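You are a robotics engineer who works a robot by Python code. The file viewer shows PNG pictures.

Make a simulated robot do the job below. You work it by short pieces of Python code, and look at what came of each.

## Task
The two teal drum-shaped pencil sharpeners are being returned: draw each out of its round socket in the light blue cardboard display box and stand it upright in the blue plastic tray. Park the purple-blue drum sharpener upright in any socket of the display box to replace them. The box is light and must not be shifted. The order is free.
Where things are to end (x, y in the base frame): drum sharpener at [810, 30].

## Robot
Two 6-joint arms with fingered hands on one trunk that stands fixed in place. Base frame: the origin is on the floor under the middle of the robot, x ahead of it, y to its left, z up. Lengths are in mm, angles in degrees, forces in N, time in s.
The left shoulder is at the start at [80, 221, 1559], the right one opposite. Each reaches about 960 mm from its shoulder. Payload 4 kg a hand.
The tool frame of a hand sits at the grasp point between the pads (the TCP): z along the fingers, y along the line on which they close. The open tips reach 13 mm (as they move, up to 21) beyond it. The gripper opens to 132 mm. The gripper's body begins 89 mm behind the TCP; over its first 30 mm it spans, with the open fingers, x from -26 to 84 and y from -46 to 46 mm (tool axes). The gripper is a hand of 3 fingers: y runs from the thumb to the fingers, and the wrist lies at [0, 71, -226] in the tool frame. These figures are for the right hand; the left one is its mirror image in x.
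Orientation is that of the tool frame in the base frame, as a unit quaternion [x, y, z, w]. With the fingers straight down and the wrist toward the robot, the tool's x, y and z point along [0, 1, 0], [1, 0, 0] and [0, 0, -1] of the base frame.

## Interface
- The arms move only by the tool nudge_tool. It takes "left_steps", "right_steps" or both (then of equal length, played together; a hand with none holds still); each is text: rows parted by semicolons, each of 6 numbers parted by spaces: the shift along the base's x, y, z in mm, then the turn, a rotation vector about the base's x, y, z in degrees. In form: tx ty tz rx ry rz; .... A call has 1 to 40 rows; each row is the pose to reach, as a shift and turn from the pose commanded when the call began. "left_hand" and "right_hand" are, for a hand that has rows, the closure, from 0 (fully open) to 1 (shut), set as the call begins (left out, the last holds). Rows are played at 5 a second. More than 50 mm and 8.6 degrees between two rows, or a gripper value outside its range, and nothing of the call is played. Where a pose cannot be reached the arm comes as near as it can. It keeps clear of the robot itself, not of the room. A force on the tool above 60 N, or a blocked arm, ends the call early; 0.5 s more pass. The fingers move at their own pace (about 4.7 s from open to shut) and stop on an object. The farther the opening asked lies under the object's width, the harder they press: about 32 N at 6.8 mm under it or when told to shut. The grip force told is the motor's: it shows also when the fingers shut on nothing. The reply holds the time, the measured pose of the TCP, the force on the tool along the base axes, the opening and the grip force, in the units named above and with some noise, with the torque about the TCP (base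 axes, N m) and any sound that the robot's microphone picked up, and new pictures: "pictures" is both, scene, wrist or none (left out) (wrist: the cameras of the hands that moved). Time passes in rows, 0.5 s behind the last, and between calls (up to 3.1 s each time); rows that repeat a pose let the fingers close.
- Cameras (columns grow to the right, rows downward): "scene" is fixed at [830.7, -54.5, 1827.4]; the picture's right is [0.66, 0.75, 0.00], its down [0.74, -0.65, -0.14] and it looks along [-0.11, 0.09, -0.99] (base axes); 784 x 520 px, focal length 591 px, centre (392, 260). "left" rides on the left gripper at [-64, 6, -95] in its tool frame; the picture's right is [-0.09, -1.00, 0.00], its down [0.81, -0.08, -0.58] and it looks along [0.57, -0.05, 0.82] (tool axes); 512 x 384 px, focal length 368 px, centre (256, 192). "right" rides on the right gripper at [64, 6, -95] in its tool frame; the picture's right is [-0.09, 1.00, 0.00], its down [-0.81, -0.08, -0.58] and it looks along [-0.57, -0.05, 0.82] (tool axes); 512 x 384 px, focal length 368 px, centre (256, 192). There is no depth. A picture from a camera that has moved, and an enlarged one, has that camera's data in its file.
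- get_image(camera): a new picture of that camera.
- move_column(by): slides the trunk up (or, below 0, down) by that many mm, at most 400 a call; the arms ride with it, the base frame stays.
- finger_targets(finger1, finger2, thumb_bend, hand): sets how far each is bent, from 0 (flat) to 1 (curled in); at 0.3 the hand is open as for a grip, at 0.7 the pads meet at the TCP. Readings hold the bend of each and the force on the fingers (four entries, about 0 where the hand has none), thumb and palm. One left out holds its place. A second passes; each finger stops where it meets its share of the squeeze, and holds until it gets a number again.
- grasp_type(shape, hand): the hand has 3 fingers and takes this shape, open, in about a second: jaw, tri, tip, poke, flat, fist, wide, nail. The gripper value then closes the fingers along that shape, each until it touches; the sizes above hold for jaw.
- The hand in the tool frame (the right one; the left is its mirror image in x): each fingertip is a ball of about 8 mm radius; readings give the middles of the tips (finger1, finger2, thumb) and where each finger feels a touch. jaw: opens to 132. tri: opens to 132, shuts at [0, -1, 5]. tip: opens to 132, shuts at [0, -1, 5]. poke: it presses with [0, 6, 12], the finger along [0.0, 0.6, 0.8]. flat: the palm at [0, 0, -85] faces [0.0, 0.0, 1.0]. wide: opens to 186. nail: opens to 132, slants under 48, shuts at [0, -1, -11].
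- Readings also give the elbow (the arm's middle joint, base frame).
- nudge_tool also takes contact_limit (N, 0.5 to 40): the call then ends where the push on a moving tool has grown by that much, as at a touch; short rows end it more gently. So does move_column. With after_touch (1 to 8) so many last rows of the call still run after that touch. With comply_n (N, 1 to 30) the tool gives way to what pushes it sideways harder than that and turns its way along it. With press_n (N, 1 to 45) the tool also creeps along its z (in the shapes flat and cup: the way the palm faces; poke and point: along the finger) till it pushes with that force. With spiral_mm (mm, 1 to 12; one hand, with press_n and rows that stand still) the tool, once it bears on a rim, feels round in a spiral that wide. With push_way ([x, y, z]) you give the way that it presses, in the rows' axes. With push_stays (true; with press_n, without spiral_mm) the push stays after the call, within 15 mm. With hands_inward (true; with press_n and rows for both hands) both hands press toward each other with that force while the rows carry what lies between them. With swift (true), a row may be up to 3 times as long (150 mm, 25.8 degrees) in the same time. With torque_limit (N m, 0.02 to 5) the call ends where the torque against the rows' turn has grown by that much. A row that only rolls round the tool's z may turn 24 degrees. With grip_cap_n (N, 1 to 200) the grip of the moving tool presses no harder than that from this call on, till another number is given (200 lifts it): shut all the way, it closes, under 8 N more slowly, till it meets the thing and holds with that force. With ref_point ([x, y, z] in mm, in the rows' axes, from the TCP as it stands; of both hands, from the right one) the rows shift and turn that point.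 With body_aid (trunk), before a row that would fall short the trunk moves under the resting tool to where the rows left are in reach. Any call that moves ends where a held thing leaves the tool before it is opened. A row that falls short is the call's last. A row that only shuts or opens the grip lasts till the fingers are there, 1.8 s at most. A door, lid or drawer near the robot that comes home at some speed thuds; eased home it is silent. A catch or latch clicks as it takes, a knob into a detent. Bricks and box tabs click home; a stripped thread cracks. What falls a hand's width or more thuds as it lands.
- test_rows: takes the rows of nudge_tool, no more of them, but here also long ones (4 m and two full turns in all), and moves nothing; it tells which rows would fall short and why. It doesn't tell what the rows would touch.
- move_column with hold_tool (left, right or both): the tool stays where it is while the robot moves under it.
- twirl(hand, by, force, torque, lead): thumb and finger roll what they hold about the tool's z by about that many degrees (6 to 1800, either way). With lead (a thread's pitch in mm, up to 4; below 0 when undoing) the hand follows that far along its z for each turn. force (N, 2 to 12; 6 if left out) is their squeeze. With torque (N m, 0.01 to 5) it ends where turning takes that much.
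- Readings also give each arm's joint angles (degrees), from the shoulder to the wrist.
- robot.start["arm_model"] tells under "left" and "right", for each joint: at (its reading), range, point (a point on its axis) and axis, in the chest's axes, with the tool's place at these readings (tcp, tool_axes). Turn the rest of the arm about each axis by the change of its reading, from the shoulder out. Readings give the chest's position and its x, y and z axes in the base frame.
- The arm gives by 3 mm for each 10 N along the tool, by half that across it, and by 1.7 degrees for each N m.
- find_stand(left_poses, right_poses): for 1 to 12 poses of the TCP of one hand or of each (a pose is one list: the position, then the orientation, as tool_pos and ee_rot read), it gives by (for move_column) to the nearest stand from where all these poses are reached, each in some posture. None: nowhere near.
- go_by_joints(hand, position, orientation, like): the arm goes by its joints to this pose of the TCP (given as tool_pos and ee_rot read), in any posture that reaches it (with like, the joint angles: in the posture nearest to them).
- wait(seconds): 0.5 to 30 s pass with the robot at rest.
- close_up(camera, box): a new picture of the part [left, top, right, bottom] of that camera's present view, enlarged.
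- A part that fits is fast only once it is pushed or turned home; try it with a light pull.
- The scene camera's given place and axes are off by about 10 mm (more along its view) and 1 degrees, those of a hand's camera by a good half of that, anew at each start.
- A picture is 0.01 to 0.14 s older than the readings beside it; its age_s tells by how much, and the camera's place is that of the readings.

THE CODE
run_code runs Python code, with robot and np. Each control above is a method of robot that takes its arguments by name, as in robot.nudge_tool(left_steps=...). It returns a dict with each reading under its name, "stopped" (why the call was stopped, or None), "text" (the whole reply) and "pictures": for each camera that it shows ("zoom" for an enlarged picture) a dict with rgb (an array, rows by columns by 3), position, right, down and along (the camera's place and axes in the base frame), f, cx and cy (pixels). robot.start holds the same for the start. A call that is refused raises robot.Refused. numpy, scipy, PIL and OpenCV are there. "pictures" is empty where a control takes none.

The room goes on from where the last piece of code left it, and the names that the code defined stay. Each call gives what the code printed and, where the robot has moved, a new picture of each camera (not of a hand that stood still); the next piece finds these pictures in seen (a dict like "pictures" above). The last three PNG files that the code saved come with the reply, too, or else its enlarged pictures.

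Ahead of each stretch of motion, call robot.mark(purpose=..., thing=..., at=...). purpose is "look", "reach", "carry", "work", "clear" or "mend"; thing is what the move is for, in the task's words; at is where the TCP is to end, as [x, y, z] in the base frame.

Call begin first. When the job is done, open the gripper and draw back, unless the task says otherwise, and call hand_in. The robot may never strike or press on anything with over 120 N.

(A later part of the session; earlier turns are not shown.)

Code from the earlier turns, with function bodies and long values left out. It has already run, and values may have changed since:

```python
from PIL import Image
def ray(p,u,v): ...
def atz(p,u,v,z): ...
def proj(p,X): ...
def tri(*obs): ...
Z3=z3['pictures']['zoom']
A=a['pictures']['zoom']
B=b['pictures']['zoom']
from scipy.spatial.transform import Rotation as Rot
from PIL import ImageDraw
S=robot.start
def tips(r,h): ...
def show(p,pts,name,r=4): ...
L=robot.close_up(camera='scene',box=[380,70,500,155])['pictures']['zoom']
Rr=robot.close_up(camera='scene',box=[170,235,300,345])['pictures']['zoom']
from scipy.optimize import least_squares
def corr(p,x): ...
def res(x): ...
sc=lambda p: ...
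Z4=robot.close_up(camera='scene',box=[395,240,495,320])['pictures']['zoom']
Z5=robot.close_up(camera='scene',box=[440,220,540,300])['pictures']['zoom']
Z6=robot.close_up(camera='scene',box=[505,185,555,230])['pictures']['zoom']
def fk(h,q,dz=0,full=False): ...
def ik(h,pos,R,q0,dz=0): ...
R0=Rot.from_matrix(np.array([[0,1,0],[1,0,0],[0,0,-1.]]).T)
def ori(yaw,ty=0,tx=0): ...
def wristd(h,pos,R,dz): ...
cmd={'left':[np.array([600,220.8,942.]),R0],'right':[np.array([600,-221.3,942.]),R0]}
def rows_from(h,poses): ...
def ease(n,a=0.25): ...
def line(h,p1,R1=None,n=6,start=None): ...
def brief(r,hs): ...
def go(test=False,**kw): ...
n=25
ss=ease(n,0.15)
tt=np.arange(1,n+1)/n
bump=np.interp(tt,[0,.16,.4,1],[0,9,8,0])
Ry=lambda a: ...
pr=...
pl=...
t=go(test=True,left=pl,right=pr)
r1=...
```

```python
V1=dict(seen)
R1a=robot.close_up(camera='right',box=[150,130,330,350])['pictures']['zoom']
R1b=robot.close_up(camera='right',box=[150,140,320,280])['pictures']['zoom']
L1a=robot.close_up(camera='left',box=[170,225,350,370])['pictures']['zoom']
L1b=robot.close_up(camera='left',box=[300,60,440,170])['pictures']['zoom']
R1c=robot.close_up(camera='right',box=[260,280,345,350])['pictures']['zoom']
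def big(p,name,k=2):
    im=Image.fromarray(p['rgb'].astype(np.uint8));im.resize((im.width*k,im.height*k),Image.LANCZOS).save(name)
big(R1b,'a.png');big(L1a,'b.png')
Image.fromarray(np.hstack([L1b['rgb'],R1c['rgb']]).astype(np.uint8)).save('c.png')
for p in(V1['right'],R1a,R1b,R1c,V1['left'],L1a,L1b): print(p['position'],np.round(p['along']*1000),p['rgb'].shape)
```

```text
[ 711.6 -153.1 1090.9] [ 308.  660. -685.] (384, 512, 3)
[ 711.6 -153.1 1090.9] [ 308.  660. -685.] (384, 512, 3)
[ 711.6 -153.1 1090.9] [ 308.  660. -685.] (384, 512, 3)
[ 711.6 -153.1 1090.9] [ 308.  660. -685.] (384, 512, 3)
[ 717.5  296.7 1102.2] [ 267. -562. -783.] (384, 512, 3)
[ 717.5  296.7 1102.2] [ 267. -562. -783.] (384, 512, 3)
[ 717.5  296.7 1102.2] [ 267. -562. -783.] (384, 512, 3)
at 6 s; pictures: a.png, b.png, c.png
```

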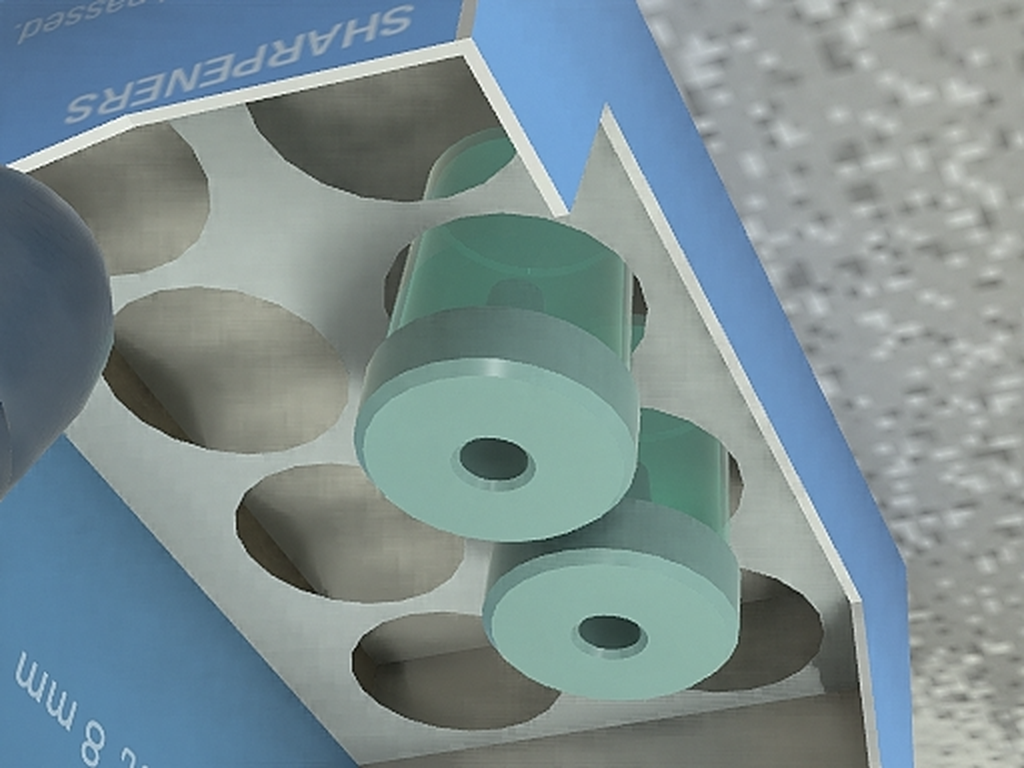

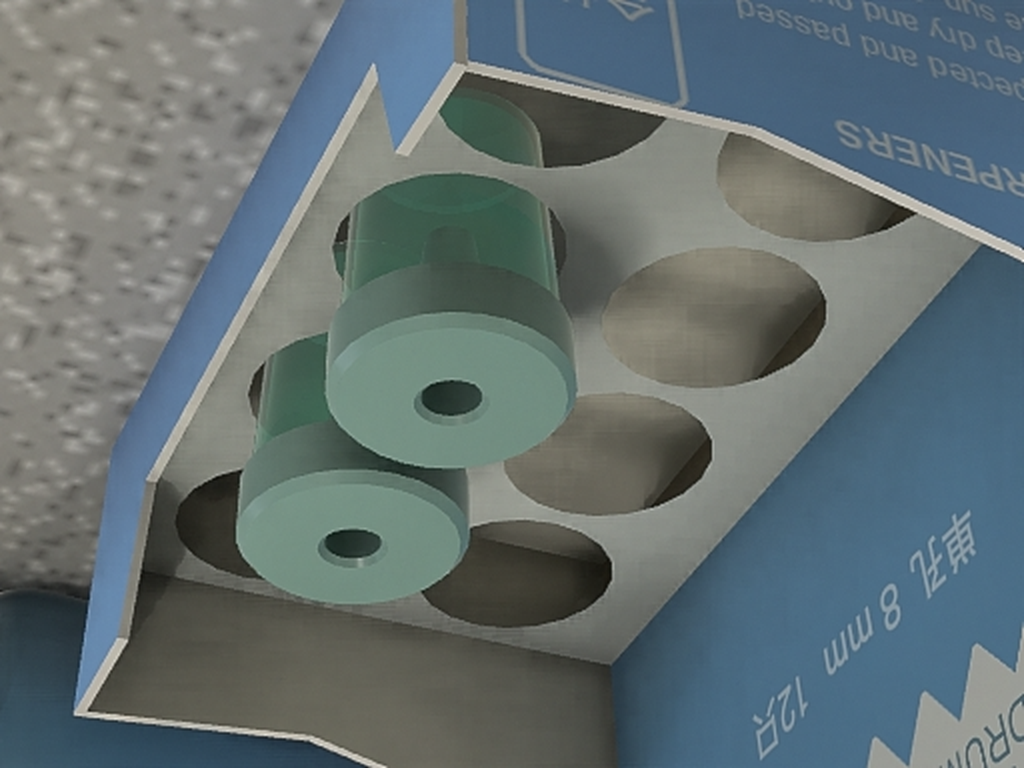

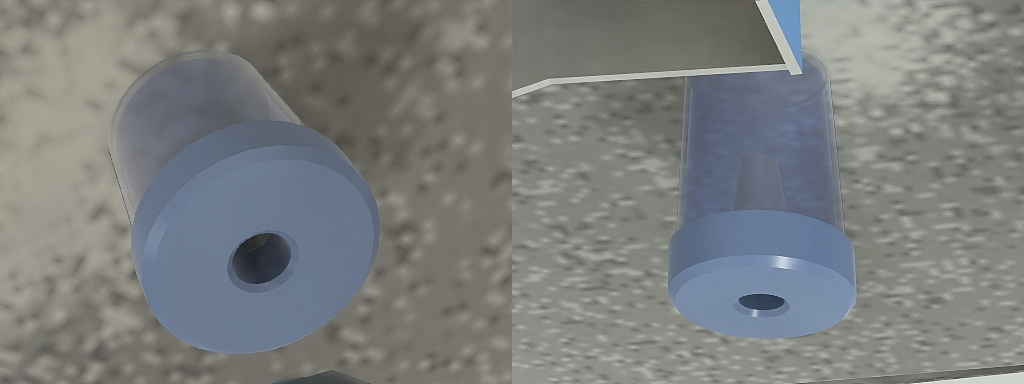

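```python
def sphere_outline(p,X,r):
    d=np.array(X)-p['position'];Lg=np.linalg.norm(d);d/=Lg
    a=np.cross(d,[0,0,1.]);a/=np.linalg.norm(a);b=np.cross(d,a);k=r/np.sqrt(Lg*Lg-r*r)
    return [p['position']+Lg*(d+k*(a*np.cos(t)+b*np.sin(t))) for t in np.linspace(0,2*np.pi,60)]
def circ(c,r,n=60): return [np.array(c)+r*np.array([np.cos(t),np.sin(t),0]) for t in np.linspace(0,2*np.pi,n)]
def draw(p,curves,name=None,k=2):
    im=Image.fromarray(p['rgb'].astype(np.uint8));im=im.resize((im.width*k,im.height*k),Image.LANCZOS);d=ImageDraw.Draw(im)
    for cv in curves:
        for X in cv:
            u,v=proj(p,X)*k; d.ellipse([u-1,v-1,u+1,v+1],fill=(255,0,0))
    if name: im.save(name)
    return im
Rf=robot.close_up(camera='right',box=[320,100,500,240])['pictures']['zoom']
Rt=robot.close_up(camera='right',box=[40,140,220,280])['pictures']['zoom']
Lf=robot.close_up(camera='left',box=[20,100,200,240])['pictures']['zoom']
Lt=robot.close_up(camera='left',box=[320,140,500,280])['pictures']['zoom']
ims=[np.array(draw(p,[sphere_outline(p,X,8) for X in tips(r1,h)],k=1)) for p,h in((Rf,'right'),(Rt,'right'),(Lf,'left'),(Lt,'left'))]
Image.fromarray(np.vstack([np.hstack(ims[:2]),np.hstack(ims[2:])])).save('a.png')
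for p,h in((Rf,'right'),(Rt,'right'),(Lf,'left'),(Lt,'left')): print([proj(p,X) for X in tips(r1,h)],p['f'])
print('T1',tri((R1b,247,231.5),(L1a,176,274)),tri((R1b,247,231.5),(L1a,176,274),(sc(Z4),315,300)))
print('T2',tri((R1b,305,318.5),(L1a,225.5,201.5)),tri((R1b,305,318.5),(L1a,225.5,201.5),(sc(Z4),443,185)))
print('P',tri((R1c,249,305),(L1b,263,261)),tri((R1c,249,305),(L1b,263,261),(sc(Z6),409,225)))
```

```text
[array([169.5,  85. ]), array([141.1, 268.6]), array([-492.3,  243.5])] 1010.6
[array([937.5, -24.7]), array([909.1, 158.9]), array([275.7, 133.8])] 1010.6
[array([318.4,  82. ]), array([331.3, 259.8]), array([995. , 232.5])] 1010.6
[array([-504.5,  -27.7]), array([-491.6,  150.1]), array([172.1, 122.8])] 1010.6
T1 (array([813.7,  29.3, 929.3]), [0.44116748892375857, 0.4411674889235021]) (array([813.6,  29.7, 929.3]), [0.5141793106232869, 0.5579009835621332, 0.4406281023746943])
T2 (array([813.7,  70.7, 929.4]), [0.34332148561363224, 0.3433214856138576]) (array([813.5,  70.8, 929.4]), [0.2974130712495062, 0.4907140231693687, 0.3722455986015345])
P (array([820.3, 231.3, 926.6]), [0.03738919542383136, 0.037389195423785694]) (array([820.2, 230.9, 926.6]), [0.20875535188003708, 0.3994388546054158, 0.4990890219990023])
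at 6 s; pictures: a.png
```

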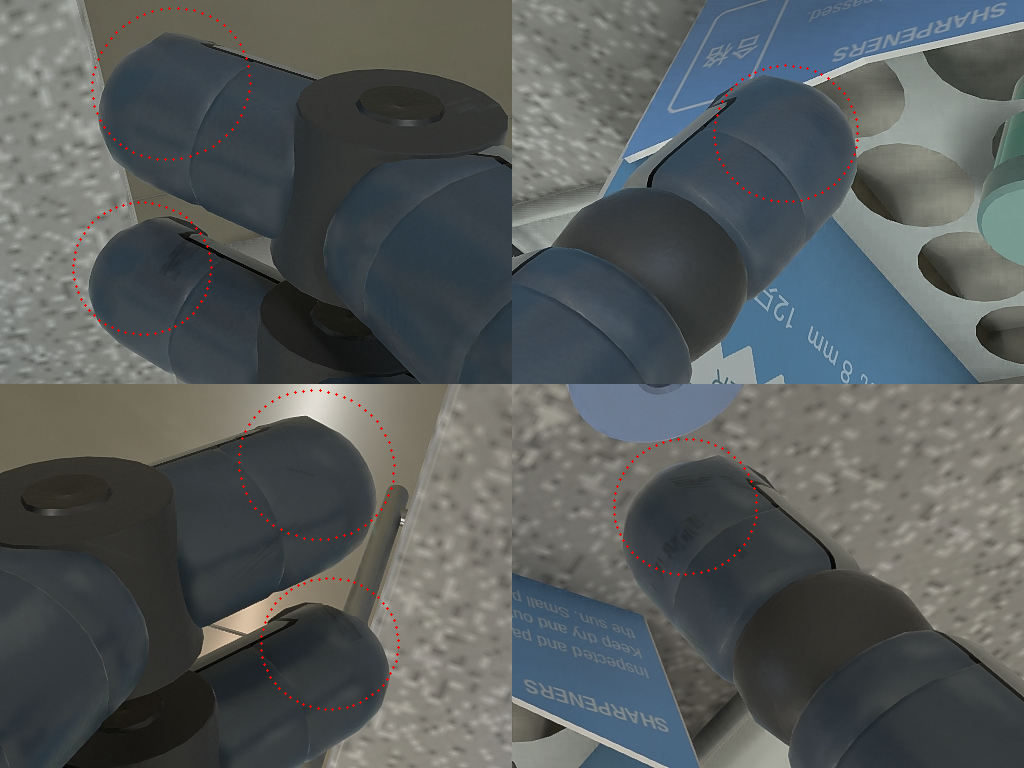

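```python
import cv2
print('corner R',tri((R1b,235,20),(L1a,38,357)))
print('corner L',tri((L1a,229,32),(sc(Z5),282,48)))
print('front low',tri((R1b,303,53),(L1a,75,241)),tri((R1b,429,301),(L1a,187,33)))
print('sock b2',tri((R1b,113,185),(L1a,304,227)),tri((R1b,176,266),(L1a,357,158)))
print('sock b2',tri((R1b,113,185),(sc(Z4),439,455)),tri((L1a,304,227),(sc(Z4),439,455)))
print('header',tri((V1['right'],190,383),(sc(Z5),653,345)), tri((V1['left'],386,286),(sc(Z5),590,372)))
print('box base',atz(V1['left'],248,187,873),atz(V1['right'],237,97,873))
T1=np.array([813.6,29.5,929.3]);T2=np.array([813.6,70.8,929.3]);PP=np.array([820.3,231.1,926.6])
def drum(c,H=53,rc=18.8,rb=17,hc=13): return [circ(c,rc-1.5),circ(c-[0,0,1.5],rc),circ(c-[0,0,hc],rc),circ(c-[0,0,H],rb)]
draw(R1b,drum(T1)+drum(T2)+[circ([813.6,29.5,896],18.4)],'a.png')
draw(L1b,drum(PP),'b.png')
for z in (905,915,925,935):
    print(z,atz(V1['right'],205,74,z),atz(V1['right'],25,139,z),atz(sc(Z3),447,51,z),atz(sc(Z3),599,222,z))
print(tri((V1['right'],32,76),(sc(Z3),572,232)))
print([atz(sc(Z3),u,v,875) for u,v in [(200,296),(447,78),(575,232),(335,450)]])
```

```text
corner R (array([787.2, -36.6, 929.3]), [0.4736474182269517, 0.4736474182270172])
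corner L (array([786.8, 137.2, 930.7]), [0.3205598533889349, 0.32055985338888177])
front low (array([787.4,  -3.3, 903.7]), [0.5406369234567091, 0.5406369234568871]) (array([787.1, 107.2, 903.5]), [0.0296849748235459, 0.029684974823739156])
sock b2 (array([860.9,  30. , 901.1]), [0.5477133281263178, 0.5477133281262718]) (array([860.9,  71.2, 900.9]), [0.357077241346488, 0.3570772413468226])
sock b2 (array([860.7,  30.2, 900.6]), [0.00454301517176263, 0.0045430151716193135]) (array([860.9,  30.2, 901.7]), [0.3107889189444594, 0.3107889189443731])
header (array([891.6, 138.6, 998.8]), [0.047169881391277674, 0.04716988139118]) (array([891.4, 137.2, 941.1]), [0.5871626150780784, 0.5871626150779091])
box base [787.7 134.5 873. ] [788.1 -34.6 873. ]
905 [788.1 -71.2 905. ] [927.1 -68.3 905. ] [778.  -81.5 905. ] [900.4 -80.5 905. ]
915 [784.  -75.6 915. ] [915.5 -72.8 915. ] [778.5 -81.2 915. ] [899.6 -80.3 915. ]
925 [779.9 -80.  925. ] [903.9 -77.4 925. ] [779.1 -81.  925. ] [898.8 -80.  925. ]
935 [775.7 -84.4 935. ] [892.3 -82.  935. ] [779.6 -80.7 935. ] [898.1 -79.7 935. ]
(array([896.5, -97.5, 891.6]), [2.210126812871627, 2.210126812871528])
[array([ 787.3, -272.6,  875. ]), array([787.7, -92.2, 875. ]), array([898.1, -94.9, 875. ]), array([ 898.8, -270.4,  875. ])]
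at 6 s; pictures: a.png, b.png
```

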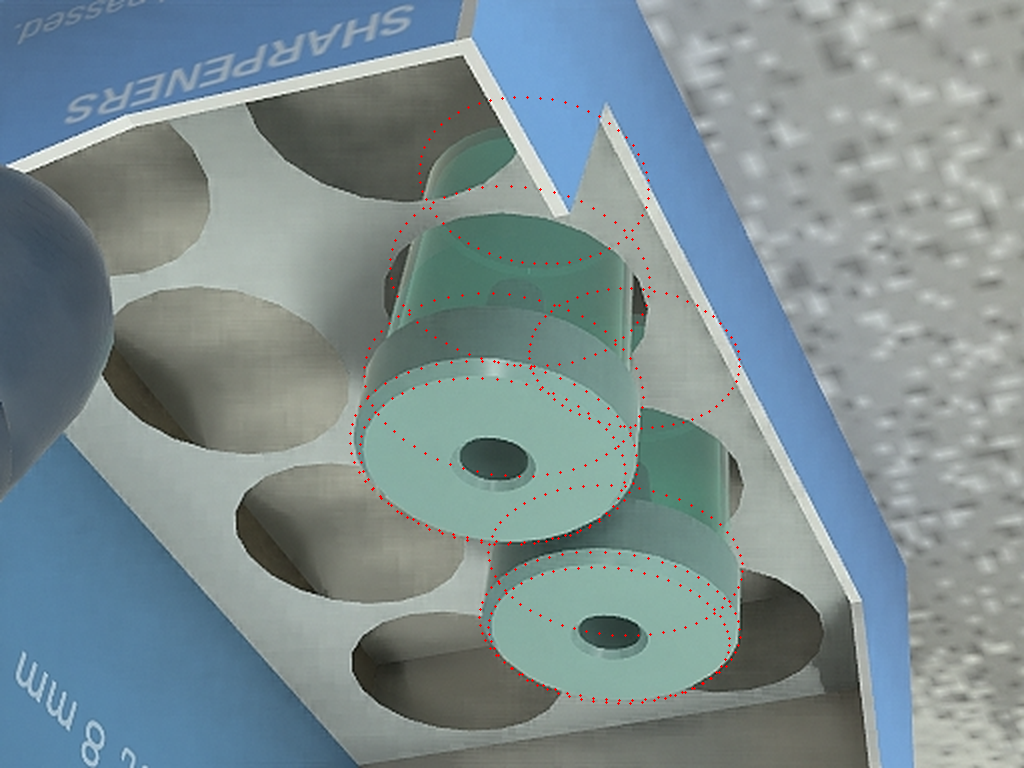

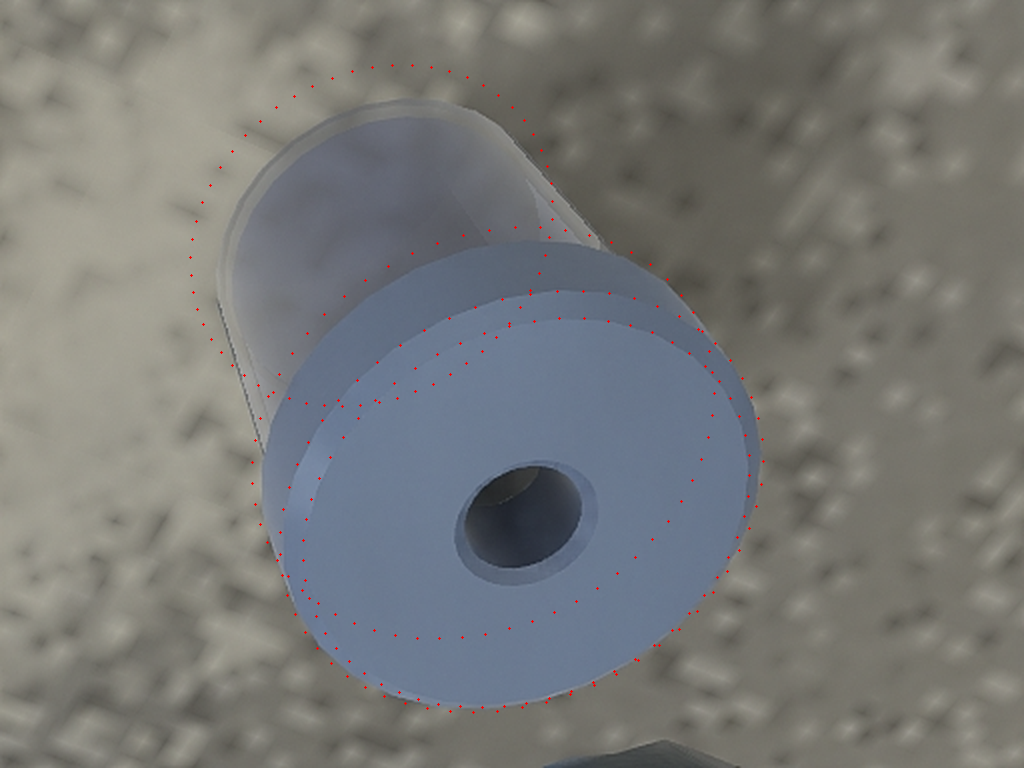

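```python
def fitz(p,pts,c,r,k=2):
    f=lambda x:[np.linalg.norm((atz(p,u/k,v/k,x[0])-c)[:2])-r for u,v in pts]
    s=least_squares(f,[c[2]-45 if r<17.5 else c[2]-10]);return s.x,s.fun
def sil(p,u,v,c,k=2):
    o,d=ray(p,u/k,v/k);n=np.cross(d,[0,0,1.]);n/=np.linalg.norm(n);return round(float((c-o)@n),2)
print('body r',sil(L1b,225,330,PP),sil(L1b,255,425,PP),sil(L1b,530,157,PP),sil(L1b,590,228,PP))
print('cap r',sil(L1b,280,555,PP),sil(L1b,715,338,PP))
print('T body',sil(R1b,400,285,T1),sil(R1b,631,300,T1),sil(L1a,345,260,T2),sil(L1a,555,260,T2))
print('bottom',fitz(L1b,[(400,98),(290,140),(230,215),(470,112)],PP,16.3))
print('capbottom',fitz(L1b,[(540,240),(400,275),(290,380)],PP,18.6))
print('T bottom',fitz(R1b,[(495,127),(445,155)],T1,16.3),fitz(L1a,[(480,89),(525,115)],T2,16.3))
print('socket',np.linalg.norm(atz(sc(Z4),363,455,901)-atz(sc(Z4),515,455,901)))
print('base corner',tri((V1['left'],248,187),(sc(Z5),*proj(sc(Z5),[787,137.4,879]))),atz(V1['left'],248,187,879),atz(V1['right'],237,97,879))
```

```text
body r -15.33 -16.08 15.61 16.22
cap r -18.17 18.88
T body -16.35 15.89 -16.1 16.99
bottom (array([879.8]), array([ 0.1,  0.2, -0.1, -0.5]))
capbottom (array([915.4]), array([-0.,  0., -0.]))
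T bottom (array([881.9]), array([ 0.4, -0.6])) (array([881.1]), array([ 0.2, -0.3]))
socket 36.722907234249995
base corner (array([786.7, 137.6, 877.3]), [0.2983504592274233, 0.2983504592274735]) [785.9 138.7 879. ] [786.  -37.9 879. ]
at 6 s; pictures: none, as the robot has not moved
```

```python
def tool_plane(p,u,v,r,h,x=0):
    R=Rot.from_quat(r[h+'_ee_rot']);o,d=ray(p,u,v);o=R.inv().apply(o-np.array(r[h+'_tool_pos']));d=R.inv().apply(d)
    return o+d*(x-o[0])/d[0]
for uv in[(133,197),(88,238),(60,218),(30,240),(0,268),(10,350)]: print(uv,tool_plane(V1['right'],*uv,r1,'right'))
for uv in[(381,140),(462,165),(500,140)]: print(uv,tool_plane(V1['right'],*uv,r1,'right',12))
S1=robot.close_up(camera='scene',box=[240,230,400,360])['pictures']['zoom']
S2=robot.close_up(camera='scene',box=[455,85,595,195])['pictures']['zoom']
draw(sc(S1),[sphere_outline(sc(S1),X,8) for X in tips(r1,'right')],'a.png',1)
draw(sc(S2),[sphere_outline(sc(S2),X,8) for X in tips(r1,'left')],'b.png',1)
```

```text
(133, 197) [  0.  -38.8  -1.1]
(88, 238) [  0.  -46.2 -19.2]
(60, 218) [  0.  -58.6  -9.3]
(30, 240) [  0.  -63.  -18.3]
(0, 268) [  0.  -65.6 -28.5]
(10, 350) [  0.  -49.7 -51.9]
(381, 140) [12.  36.5  0.6]
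(462, 165) [ 12.   51.8 -15.6]
(500, 140) [12.  66.6 -4.8]
at 6 s; pictures: a.png, b.png
```

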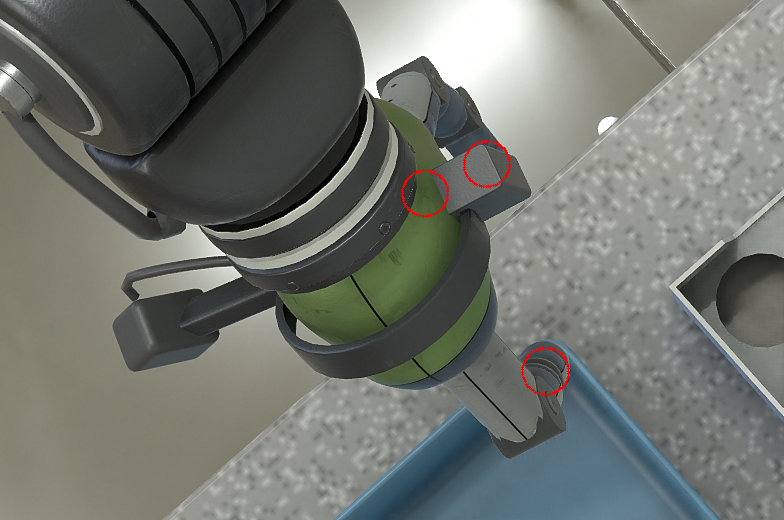

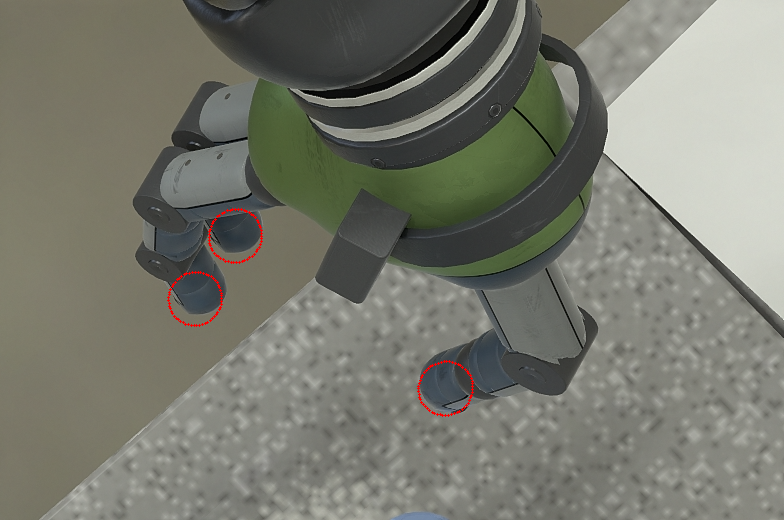

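```python
def tool_z(p,u,v,r,h,z):
    R=Rot.from_quat(r[h+'_ee_rot']);o,d=ray(p,u,v);o=R.inv().apply(o-np.array(r[h+'_tool_pos']));d=R.inv().apply(d)
    return o+d*(z-o[2])/d[2]
for z in(-35,-45,-55):
    print([tool_z(sc(S1),*uv,r1,'right',z) for uv in[(507,458),(566,428),(377,82),(428,57)]])
    print([tool_z(sc(S2),*uv,r1,'left',z) for uv in[(563,391),(597,335),(530,374),(135,200),(160,210)]])
print([tool_plane(sc(S2),*uv,r1,'left') for uv in[(580,362),(580,345),(548,272)]])
```

```text
[array([ 13.8, -64. , -35. ]), array([ -8.6, -63.9, -35. ]), array([  0.9,  69.9, -35. ]), array([-18.9,  69.2, -35. ])]
[array([ -0.1, -68.4, -35. ]), array([-20.1, -69. , -35. ]), array([  0.1, -57.8, -35. ]), array([ 10.9,  66.3, -35. ]), array([  9.9,  58.5, -35. ])]
[array([ 10.9, -65. , -45. ]), array([-11.1, -65. , -45. ]), array([ -1.8,  67.1, -45. ]), array([-21.3,  66.3, -45. ])]
[array([  4.4, -67.7, -45. ]), array([-15.3, -68.3, -45. ]), array([  4.7, -57.2, -45. ]), array([ 15.2,  65.2, -45. ]), array([ 14.3,  57.5, -45. ])]
[array([  8.1, -66.1, -55. ]), array([-13.7, -66. , -55. ]), array([ -4.5,  64.2, -55. ]), array([-23.7,  63.5, -55. ])]
[array([  8.9, -66.9, -55. ]), array([-10.5, -67.6, -55. ]), array([  9.2, -56.7, -55. ]), array([ 19.6,  64.2, -55. ]), array([ 18.7,  56.6, -55. ])]
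[array([  0. , -67. , -57.2]), array([  0. , -64. , -66.7]), array([  0. , -45.2, -96.3])]
at 6 s; pictures: none, as the robot has not moved
```

```python
print(r1['chest position'])
robot.mark(purpose='reach',thing='teal drum sharpener',at=[814,71,928])
r2=robot.move_column(by=float(max(-400,1178-r1['chest position'][2])),hold_tool='both')
print(r2['text'])
```

```text
[4.8, -0.3, 1558.6]
time_s: 12.4
left_tool_pos: [748.5, 234.1, 1010.6]
left_ee_rot: [0.809, -0.587, 0.034, 0.004]
left_force: [-0.4, -0.5, 0.0]
left_ft_torque: [0.03, -0.02, 0.03]
left_grip_width: 62.0
left_finger_force: 0.0
left_shape: jaw
left_bend: [0.51, 0.51, 0.51]
left_finger forces: [0.0, 0.0, 0.0, 0.1, 0.0, 0.0]
left_fingertips: [[-12.1, 38.2, 5.5], [11.9, 39.0, 5.5], [-0.5, -40.2, 3.9]]
left_joint angles: [0.0, 56.2, 0.0, 83.1, -9.6, -97.9, -165.7]
left_elbow: [412.9, 223.0, 1006.1]
right_tool_pos: [746.3, -79.8, 1013.7]
right_ee_rot: [-0.602, 0.792, 0.023, 0.104]
right_force: [0.1, -0.3, 0.4]
right_ft_torque: [0.0, 0.01, 0.01]
right_grip_width: 59.3
right_finger_force: 0.1
right_shape: jaw
right_bend: [0.52, 0.52, 0.52]
right_finger forces: [0.0, 0.0, 0.0, 0.0, 0.0, 0.0]
right_fingertips: [[12.5, 37.0, 5.3], [-12.2, 36.1, 5.7], [-0.5, -39.0, 4.1]]
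right_joint angles: [-12.5, 54.3, 0.0, 85.7, -12.1, -94.7, -153.9]
right_elbow: [397.4, -148.3, 992.4]
trunk travel left (down, up): [-430.0, 410.0]
chest position: [5.8, 0.3, 1179.0]
chest axes: [[1.0, 0.0, -0.0042], [0.0, 1.0, -0.0004], [0.0042, 0.0004, 1.0]]
at 12 s; pictures: scene
```

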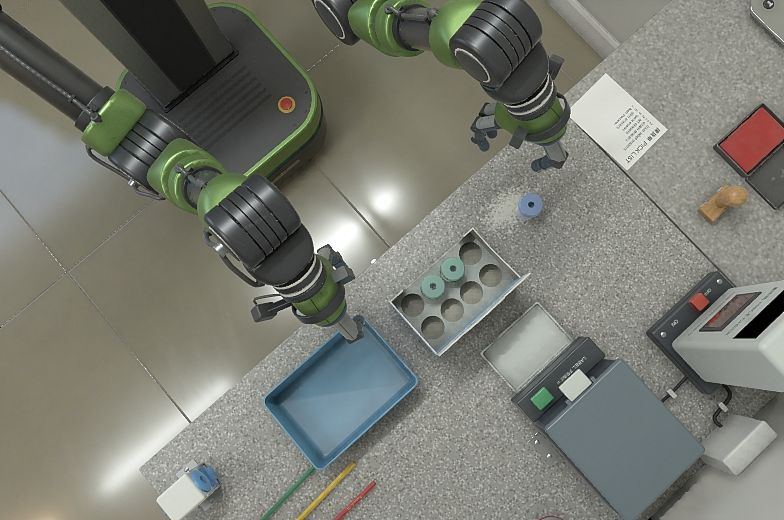

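```python
def tcp_for(G,R): return np.array(G,float)-R.apply([0,0.3,5])
def curve(h,pts,R1=None,n=8):
    # Bezier from the commanded pose through control points
    p0,Ra=cmd[h];R1=Ra if R1 is None else R1;rv=(R1*Ra.inv()).as_rotvec();out=[]
    for s in ease(n):
        c=[p0]+[np.array(p,float) for p in pts]
        while len(c)>1:c=[a*(1-s)+b*s for a,b in zip(c,c[1:])]
        out.append((c[0],Rot.from_rotvec(rv*s)*Ra))
    return out
RG=ori(166,-12,1)
g2=tcp_for(T2-[0,0,6.5],RG);print(g2,wristd('right',g2,RG,-380))
path=curve('right',[[800,55,1000],g2+[0,0,28]],RG,9)
t=go(test=True,right=path+[(g2+[3,2,0],RG),(g2+[3,2,60],RG)])
if 'every row' in t['text']:
    robot.mark(purpose='reach',thing='teal drum sharpener',at=[float(v) for v in g2])
    r3=go(right=path)
```

```text
[813.6  69.7 927.7] 702.4556255600309
every row is in reach
right fingertips at the last pose, as now bent (base frame): [[776.0, 71.0, 982.0], [782.0, 94.0, 987.0], [852.0, 63.0, 987.0]]
t 15.5 stopped None []
right {'tool_pos': [811.8, 69.6, 956.8], 'ee_rot': [-0.611, 0.785, 0.055, 0.087], 'force': [-0.6, 0.1, 0.0], 'ft_torque': [-0.01, -0.01, 0.01], 'grip_width': 59.3, 'finger_force': 0.0, 'shape': 'jaw', 'bend': [0.52, 0.52, 0.52], 'finger forces': [0.1, 0.0, 0.0, 0.1, 0.0, 0.0], 'fingertips': [[12.5, 37.0, 5.3], [-12.2, 36.1, 5.7], [-0.5, -39.0, 4.1]], 'joint angles': [-22.3, 69.2, 0.0, 43.6, -16.2, -73.1, -140.1], 'elbow': [419.9, -84.9, 1082.4]}
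at 15 s; pictures: scene, right
```

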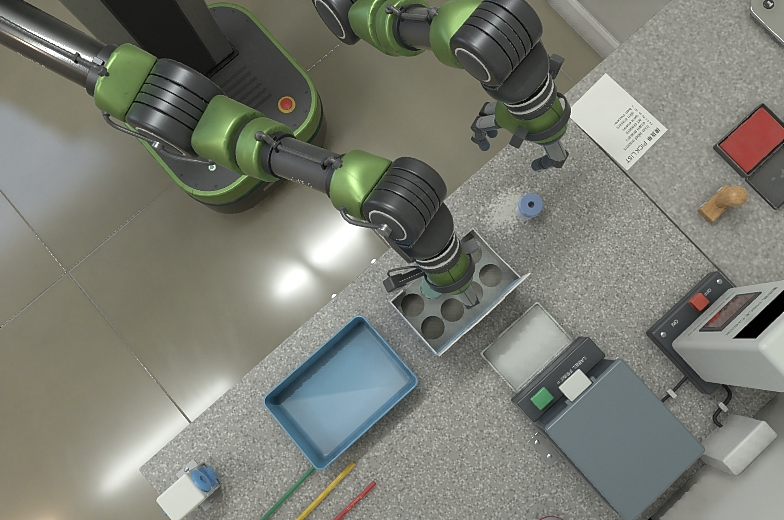

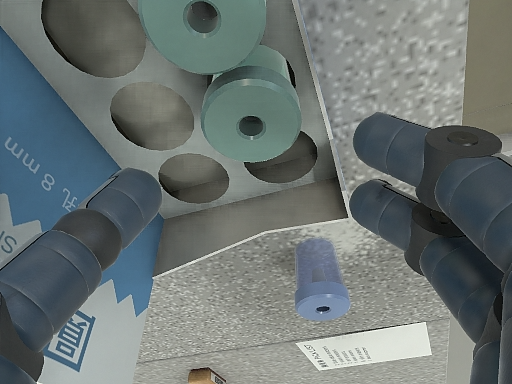

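```python
V3=dict(seen)
R3a=robot.close_up(camera='right',box=[120,0,360,180])['pictures']['zoom']
R3b=robot.close_up(camera='right',box=[250,200,410,330])['pictures']['zoom']
L3a=robot.close_up(camera='left',box=[150,240,340,384])['pictures']['zoom']
def drum(c,H=47.5,rc=18.6,rb=16,hc=11.2): return [circ(c,5.4,20),circ(c,rc-1.5),circ(c-[0,0,1.5],rc),circ(c-[0,0,hc],rc),circ(c-[0,0,H],rb)]
draw(R3a,drum(T1)+drum(T2),'a.png');draw(R3b,drum(PP),'b.png')
draw(L3a,drum(T2)+[sphere_outline(L3a,X,8) for X in tips(r3,'right')],'c.png')
print(proj(R3a,T1),proj(R3a,T2),proj(R3b,PP),tips(r3,'right'))
print(np.degrees((Rot.from_quat(r3['right_ee_rot'])*RG.inv()).as_rotvec()))
```

```text
[191.7  49.4] [293.3 281.9] [246.2 331. ] [[773.3  67.9 948.3]
 [780.1  91.2 953. ]
 [850.   61.2 953.7]]
[-0.3 -0.1 -0.1]
at 15 s; pictures: a.png, b.png, c.png
```

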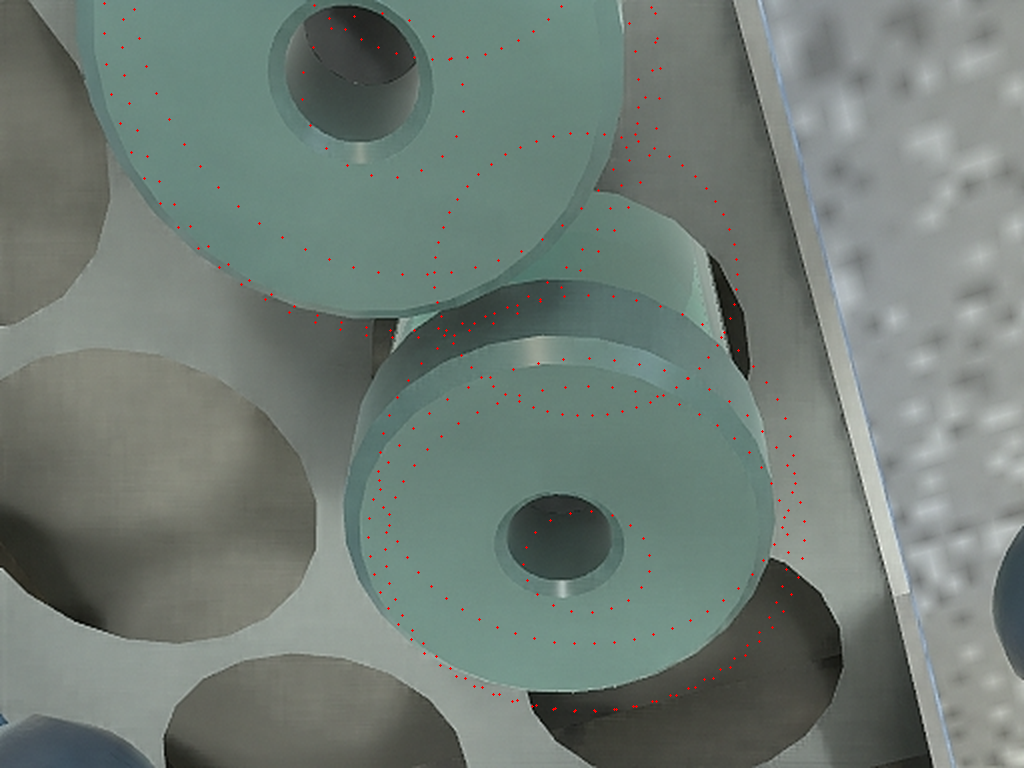

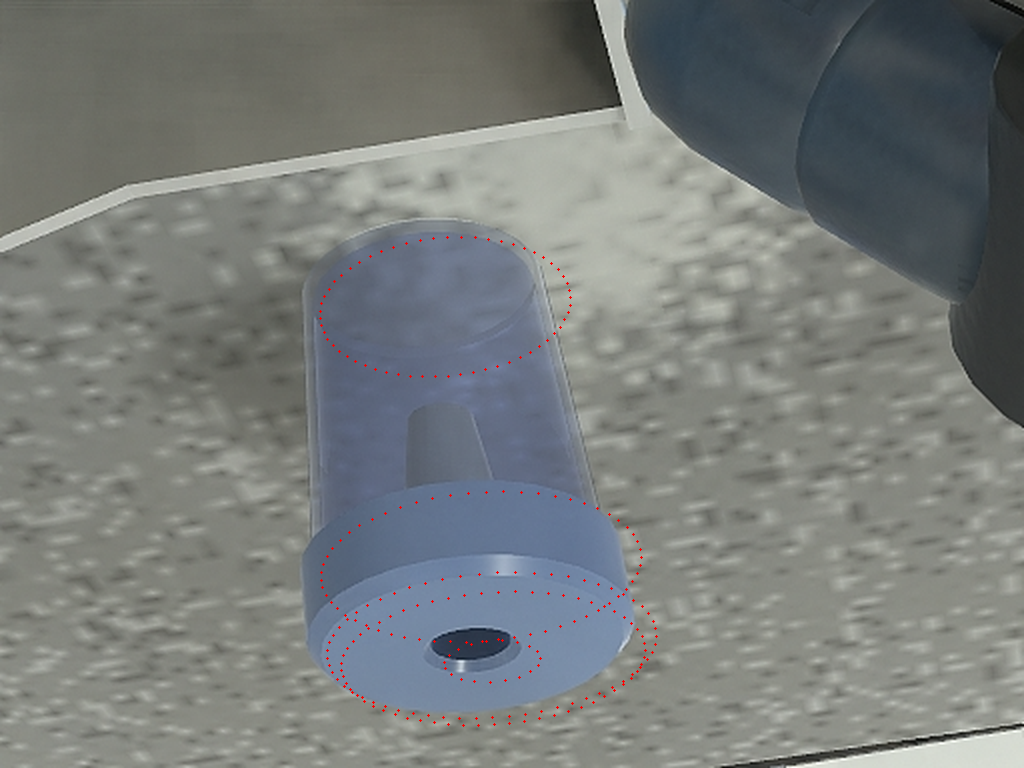

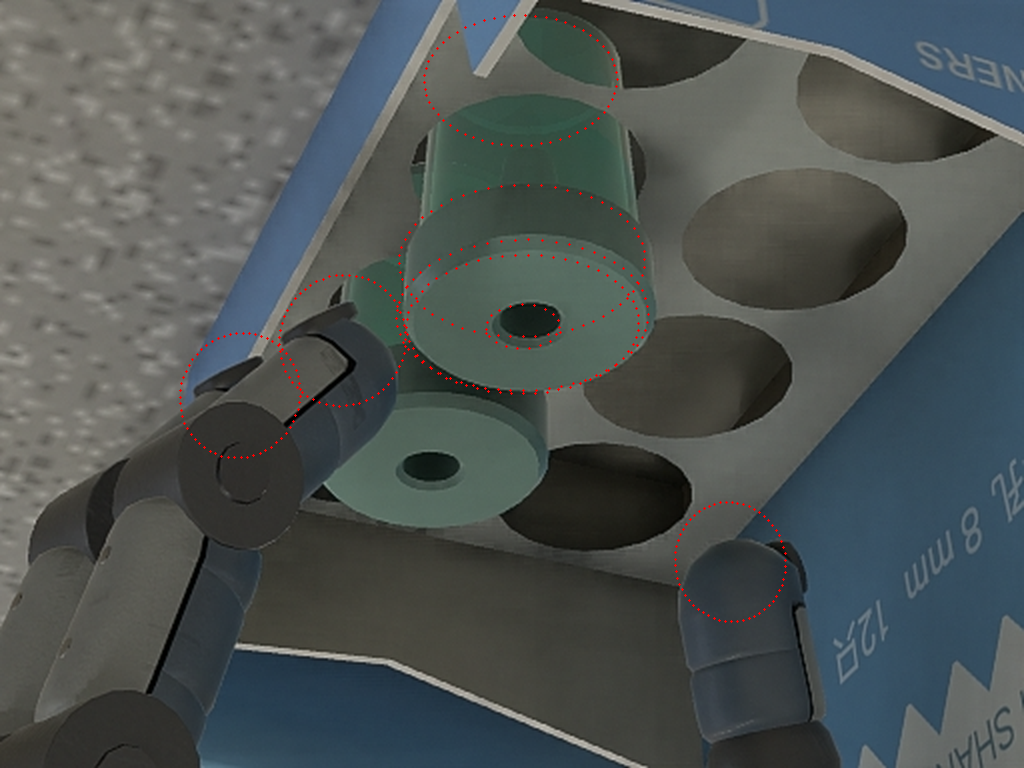

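```python
obs=[]
def add(p,cam,view,**pts):
    for k,uv in pts.items(): obs.append((p,cam,view,k,np.array(uv,float)))
add(R1b,'right','r1',T1=(247,231.5),T2=(305,318.5),cR=(235,20),lR=(303,53),lL=(429,301),b2=(113,185),b3=(176,266));add(R1c,'right','r1',P=(249,305))
add(L1a,'left','l1',T1=(176,274),T2=(225.5,201.5),cR=(38,357),cL=(229,32),lR=(75,241),lL=(187,33),b2=(304,227),b3=(357,158));add(L1b,'left','l1',P=(263,261))
add(R3a,'right','r3',T1=(175.5,40),T2=(279.5,272),lL=(451,297));add(R3b,'right','r3',P=(236.5,325),cL=(315,58))
add(L3a,'left','l3',T2=(265,162),T1=(215,235))
add(Z4,'scene',None,T1=(315,300),T2=(443,185),b2=(439,455),b3=(564,342),cR=(31,403));add(Z5,'scene',None,cL=(282,48));add(Z6,'scene',None,P=(409,225))
add(A,'left','l0',tc=(162,242));add(B,'scene',None,tc=(215,212))
tobs=[(Rf,'right',None,r1,'right',0,(170,108),.6),(Rf,'right',None,r1,'right',1,(151,280),.6),(Rt,'right',None,r1,'right',2,(275,143),.6),
(Lf,'left',None,r1,'left',0,(305,103),.6),(Lf,'left',None,r1,'left',1,(326,281),.6),(Lt,'left',None,r1,'left',2,(180,138),.6),
(L3a,'left','l3',r3,'right',1,(168,187),1),(L3a,'left','l3',r3,'right',2,(367,298),1),
(S2,'scene',None,r1,'left',1,(199,288),1.2),(S2,'scene',None,r1,'left',0,(237,227),1.2),(S2,'scene',None,r1,'left',2,(447,384),1.2)]
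tobs+=[(L,'scene',None,S,'left',0,(512,451),1.5),(L,'scene',None,S,'left',1,(578,392),1.5),(Rr,'scene',None,S,'right',0,(481,411),1.5),(Rr,'scene',None,S,'right',1,(424,460),1.5)]
def mount(p,x):
    M=np.array([p['right'],p['down'],p['along']]).T
    return corr(p,np.r_[M@x[:3],M@x[3:6]])
def BA():
    global MX,VX,PT
    names=sorted({o[3] for o in obs});views=sorted({o[2] for o in obs if o[2]})
    X0=[tri(*[((sc(o[0]) if o[1]=='scene' else o[0]),*o[4]) for o in obs if o[3]==k])[0] for k in names]
    def unpack(x):
        return dict(zip(('left','right','scene'),x[:18].reshape(3,6))),dict(zip(views,x[19:19+6*len(views)].reshape(-1,6))),dict(zip(names,x[19+6*len(views):].reshape(-1,3))),x[18]
    def f(x):
        m,v,pt,s=unpack(x);r=[]
        def cam(p,c,vw):
            q=mount(p,m[c]);return corr(q,v[vw]) if vw else q
        for p,c,vw,k,uv in obs:
            r+=list((proj(cam(p,c,vw),pt[k])-uv)/p['f']/({'scene':0.0004}.get(c,0.0012)*(1 if k in('T1','T2','P') else 2)))
        for p,c,vw,rr,h,i,uv,sg in tobs:
            t=np.array(rr[h+'_fingertips'][i])+s*np.array([0,.6 if i<2 else -.4,-.85])
            X=np.array(rr[h+'_tool_pos'])+Rot.from_quat(rr[h+'_ee_rot']).apply(t)
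            r+=list((proj(cam(p,c,vw),X)-uv)/p['f']*np.linalg.norm(X-p['position'])/sg)
        for c in m: r+=list(m[c]/([1,1,1,8,8,14] if c=='scene' else [.6,.6,.6,4,4,6]))
        for k in v: r+=list(v[k]/[.1,.1,.1,.4,.4,.4])
        return np.r_[r,s/2]
    s=least_squares(f,np.r_[np.zeros(19+6*len(views)),np.ravel(X0)])
    MX,VX,PT,sh=unpack(s.x);print('cost',s.cost,len(s.fun)-len(s.x),'short',sh);print(MX);print(VX);print(PT)
    return s
s=BA()
fx=lambda p,c:mount(p,MX[c])
print(atz(fx(R3a,'right'),279.5,272,PT['T2'][2]))
```

```text
cost 22.53378994896958 66 short 0.7351953888600992
{'left': array([ 0.2,  0. ,  0.2, -0.1, -1.5,  1.7]), 'right': array([ 0.5, -0.2,  0.1,  0.8, -0.4,  0.4]), 'scene': array([ -0.7,   0.1,   0.4, -12.4,   8.9,  -5.9])}
{'l0': array([-0. , -0. , -0. ,  0.1, -0.1, -0. ]), 'l1': array([ 0. , -0. ,  0.1,  0.1,  0.1, -0.1]), 'l3': array([-0. ,  0. , -0. , -0. , -0.1,  0. ]), 'r1': array([-0. , -0. , -0. ,  0.1, -0.4, -0.1]), 'r3': array([ 0. ,  0.1,  0. , -0.7,  0.6, -0. ])}
{'P': array([821.6, 231.5, 921.7]), 'T1': array([814.4,  28.8, 924.7]), 'T2': array([814.5,  70.3, 924.8]), 'b2': array([862. ,  29.3, 896.3]), 'b3': array([862. ,  70.6, 896.1]), 'cL': array([788.4, 136.5, 925. ]), 'cR': array([787.7, -37.1, 924.7]), 'lL': array([788. , 107.2, 898.8]), 'lR': array([787.8,  -3.5, 898.8]), 'tc': array([719.7, 402.2, 867.2])}
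[815.4  69.6 924.8]
at 15 s; pictures: none, as the robot has not moved
```

```python
def rebase(r,h): cmd[h]=[np.array(r[h+'_tool_pos']),Rot.from_quat(r[h+'_ee_rot'])]
rebase(r3,'right')
T2=np.array([815.2,69.8,924.8]);T1=np.array([815.0,28.4,924.8]);PP=PT['P'].copy()
g2=tcp_for(T2-[0,0,6.5],RG);print(g2)
robot.mark(purpose='reach',thing='teal drum sharpener',at=[float(v) for v in g2])
r4=go(right=line('right',g2,RG,5),contact_limit=4)
R4a=robot.close_up(camera='right',box=[110,20,410,245])['pictures']['zoom']
L4a=robot.close_up(camera='left',box=[150,230,340,374])['pictures']['zoom']
draw(fx(R4a,'right'),drum(T1)+drum(T2)+[sphere_outline(R4a,X,8) for X in tips(r4,'right')],'a.png')
draw(fx(L4a,'left'),drum(T2)+[sphere_outline(L4a,X,8) for X in tips(r4,'right')],'c.png')
print(tips(r4,'right'))
```

```text
[815.2  68.7 923.2]
t 17.4 stopped None []
right {'tool_pos': [815.2, 69.1, 923.6], 'ee_rot': [-0.611, 0.785, 0.06, 0.086], 'force': [0.9, 0.8, 0.7], 'ft_torque': [-0.02, -0.02, -0.01], 'grip_width': 59.3, 'finger_force': 0.0, 'shape': 'jaw', 'bend': [0.52, 0.52, 0.52], 'finger forces': [0.1, 0.0, 0.1, 0.0, 0.0, 0.0], 'fingertips': [[12.5, 37.0, 5.3], [-12.2, 36.1, 5.7], [-0.5, -39.0, 4.1]], 'joint angles': [-22.0, 67.9, 0.0, 40.7, -16.0, -69.3, -139.1], 'elbow': [417.1, -84.9, 1075.5]}
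[[776.7  67.4 915.4]
 [783.5  90.7 920.2]
 [853.4  60.8 920.1]]
at 17 s; pictures: scene, right, a.png, c.png
```

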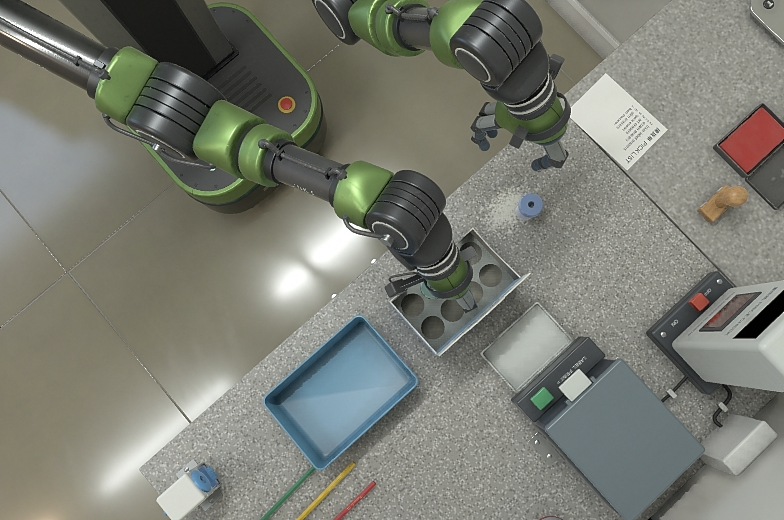

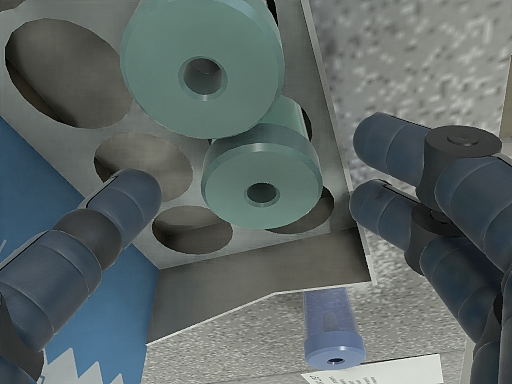

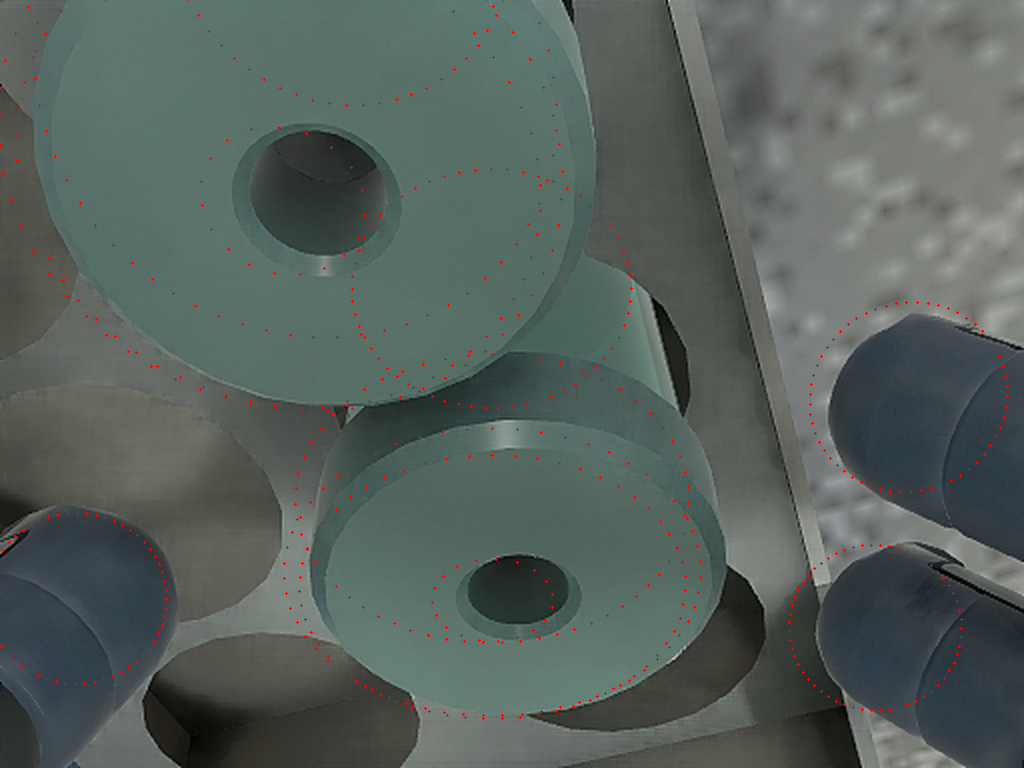

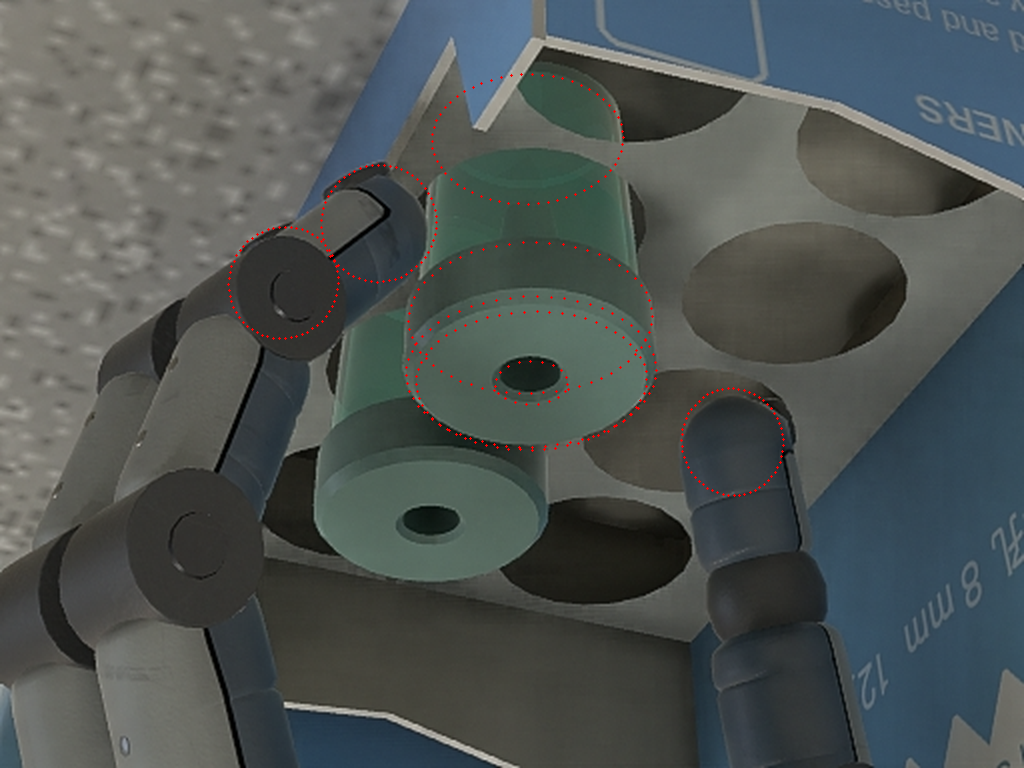

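```python
def hold(h,n=1): return [(cmd[h][0].copy(),cmd[h][1])]*n
r5=go(right=hold('right',1),right_hand=1,grip_cap_n=8)
L5a=robot.close_up(camera='left',box=[150,230,340,374])['pictures']['zoom']
```

```text
t 19.3 stopped None []
right {'tool_pos': [815.1, 69.2, 923.7], 'ee_rot': [-0.611, 0.785, 0.06, 0.086], 'force': [0.7, 1.1, -0.6], 'mean force': [-0.03, 0.14, 0.11], 'ft_torque': [-0.01, 0.03, -0.01], 'grip_width': 29.9, 'finger_force': 8.1, 'shape': 'jaw', 'bend': [0.61, 0.61, 0.61], 'finger forces': [3.8, 2.9, 0.0, 0.0, 6.8, 0.1], 'fingertips': [[12.0, 22.4, 5.4], [-11.3, 22.3, 5.2], [0.4, -22.5, 4.7]], 'touch': [[10.1, 17.0, 4.9], [-7.3, 16.8, 4.2], [1.2, -16.2, 2.5]], 'joint angles': [-22.0, 67.9, 0.0, 40.7, -16.0, -69.3, -139.1], 'elbow': [417.1, -84.9, 1075.5]}
at 19 s; pictures: scene, right, 274_zoom.png
```

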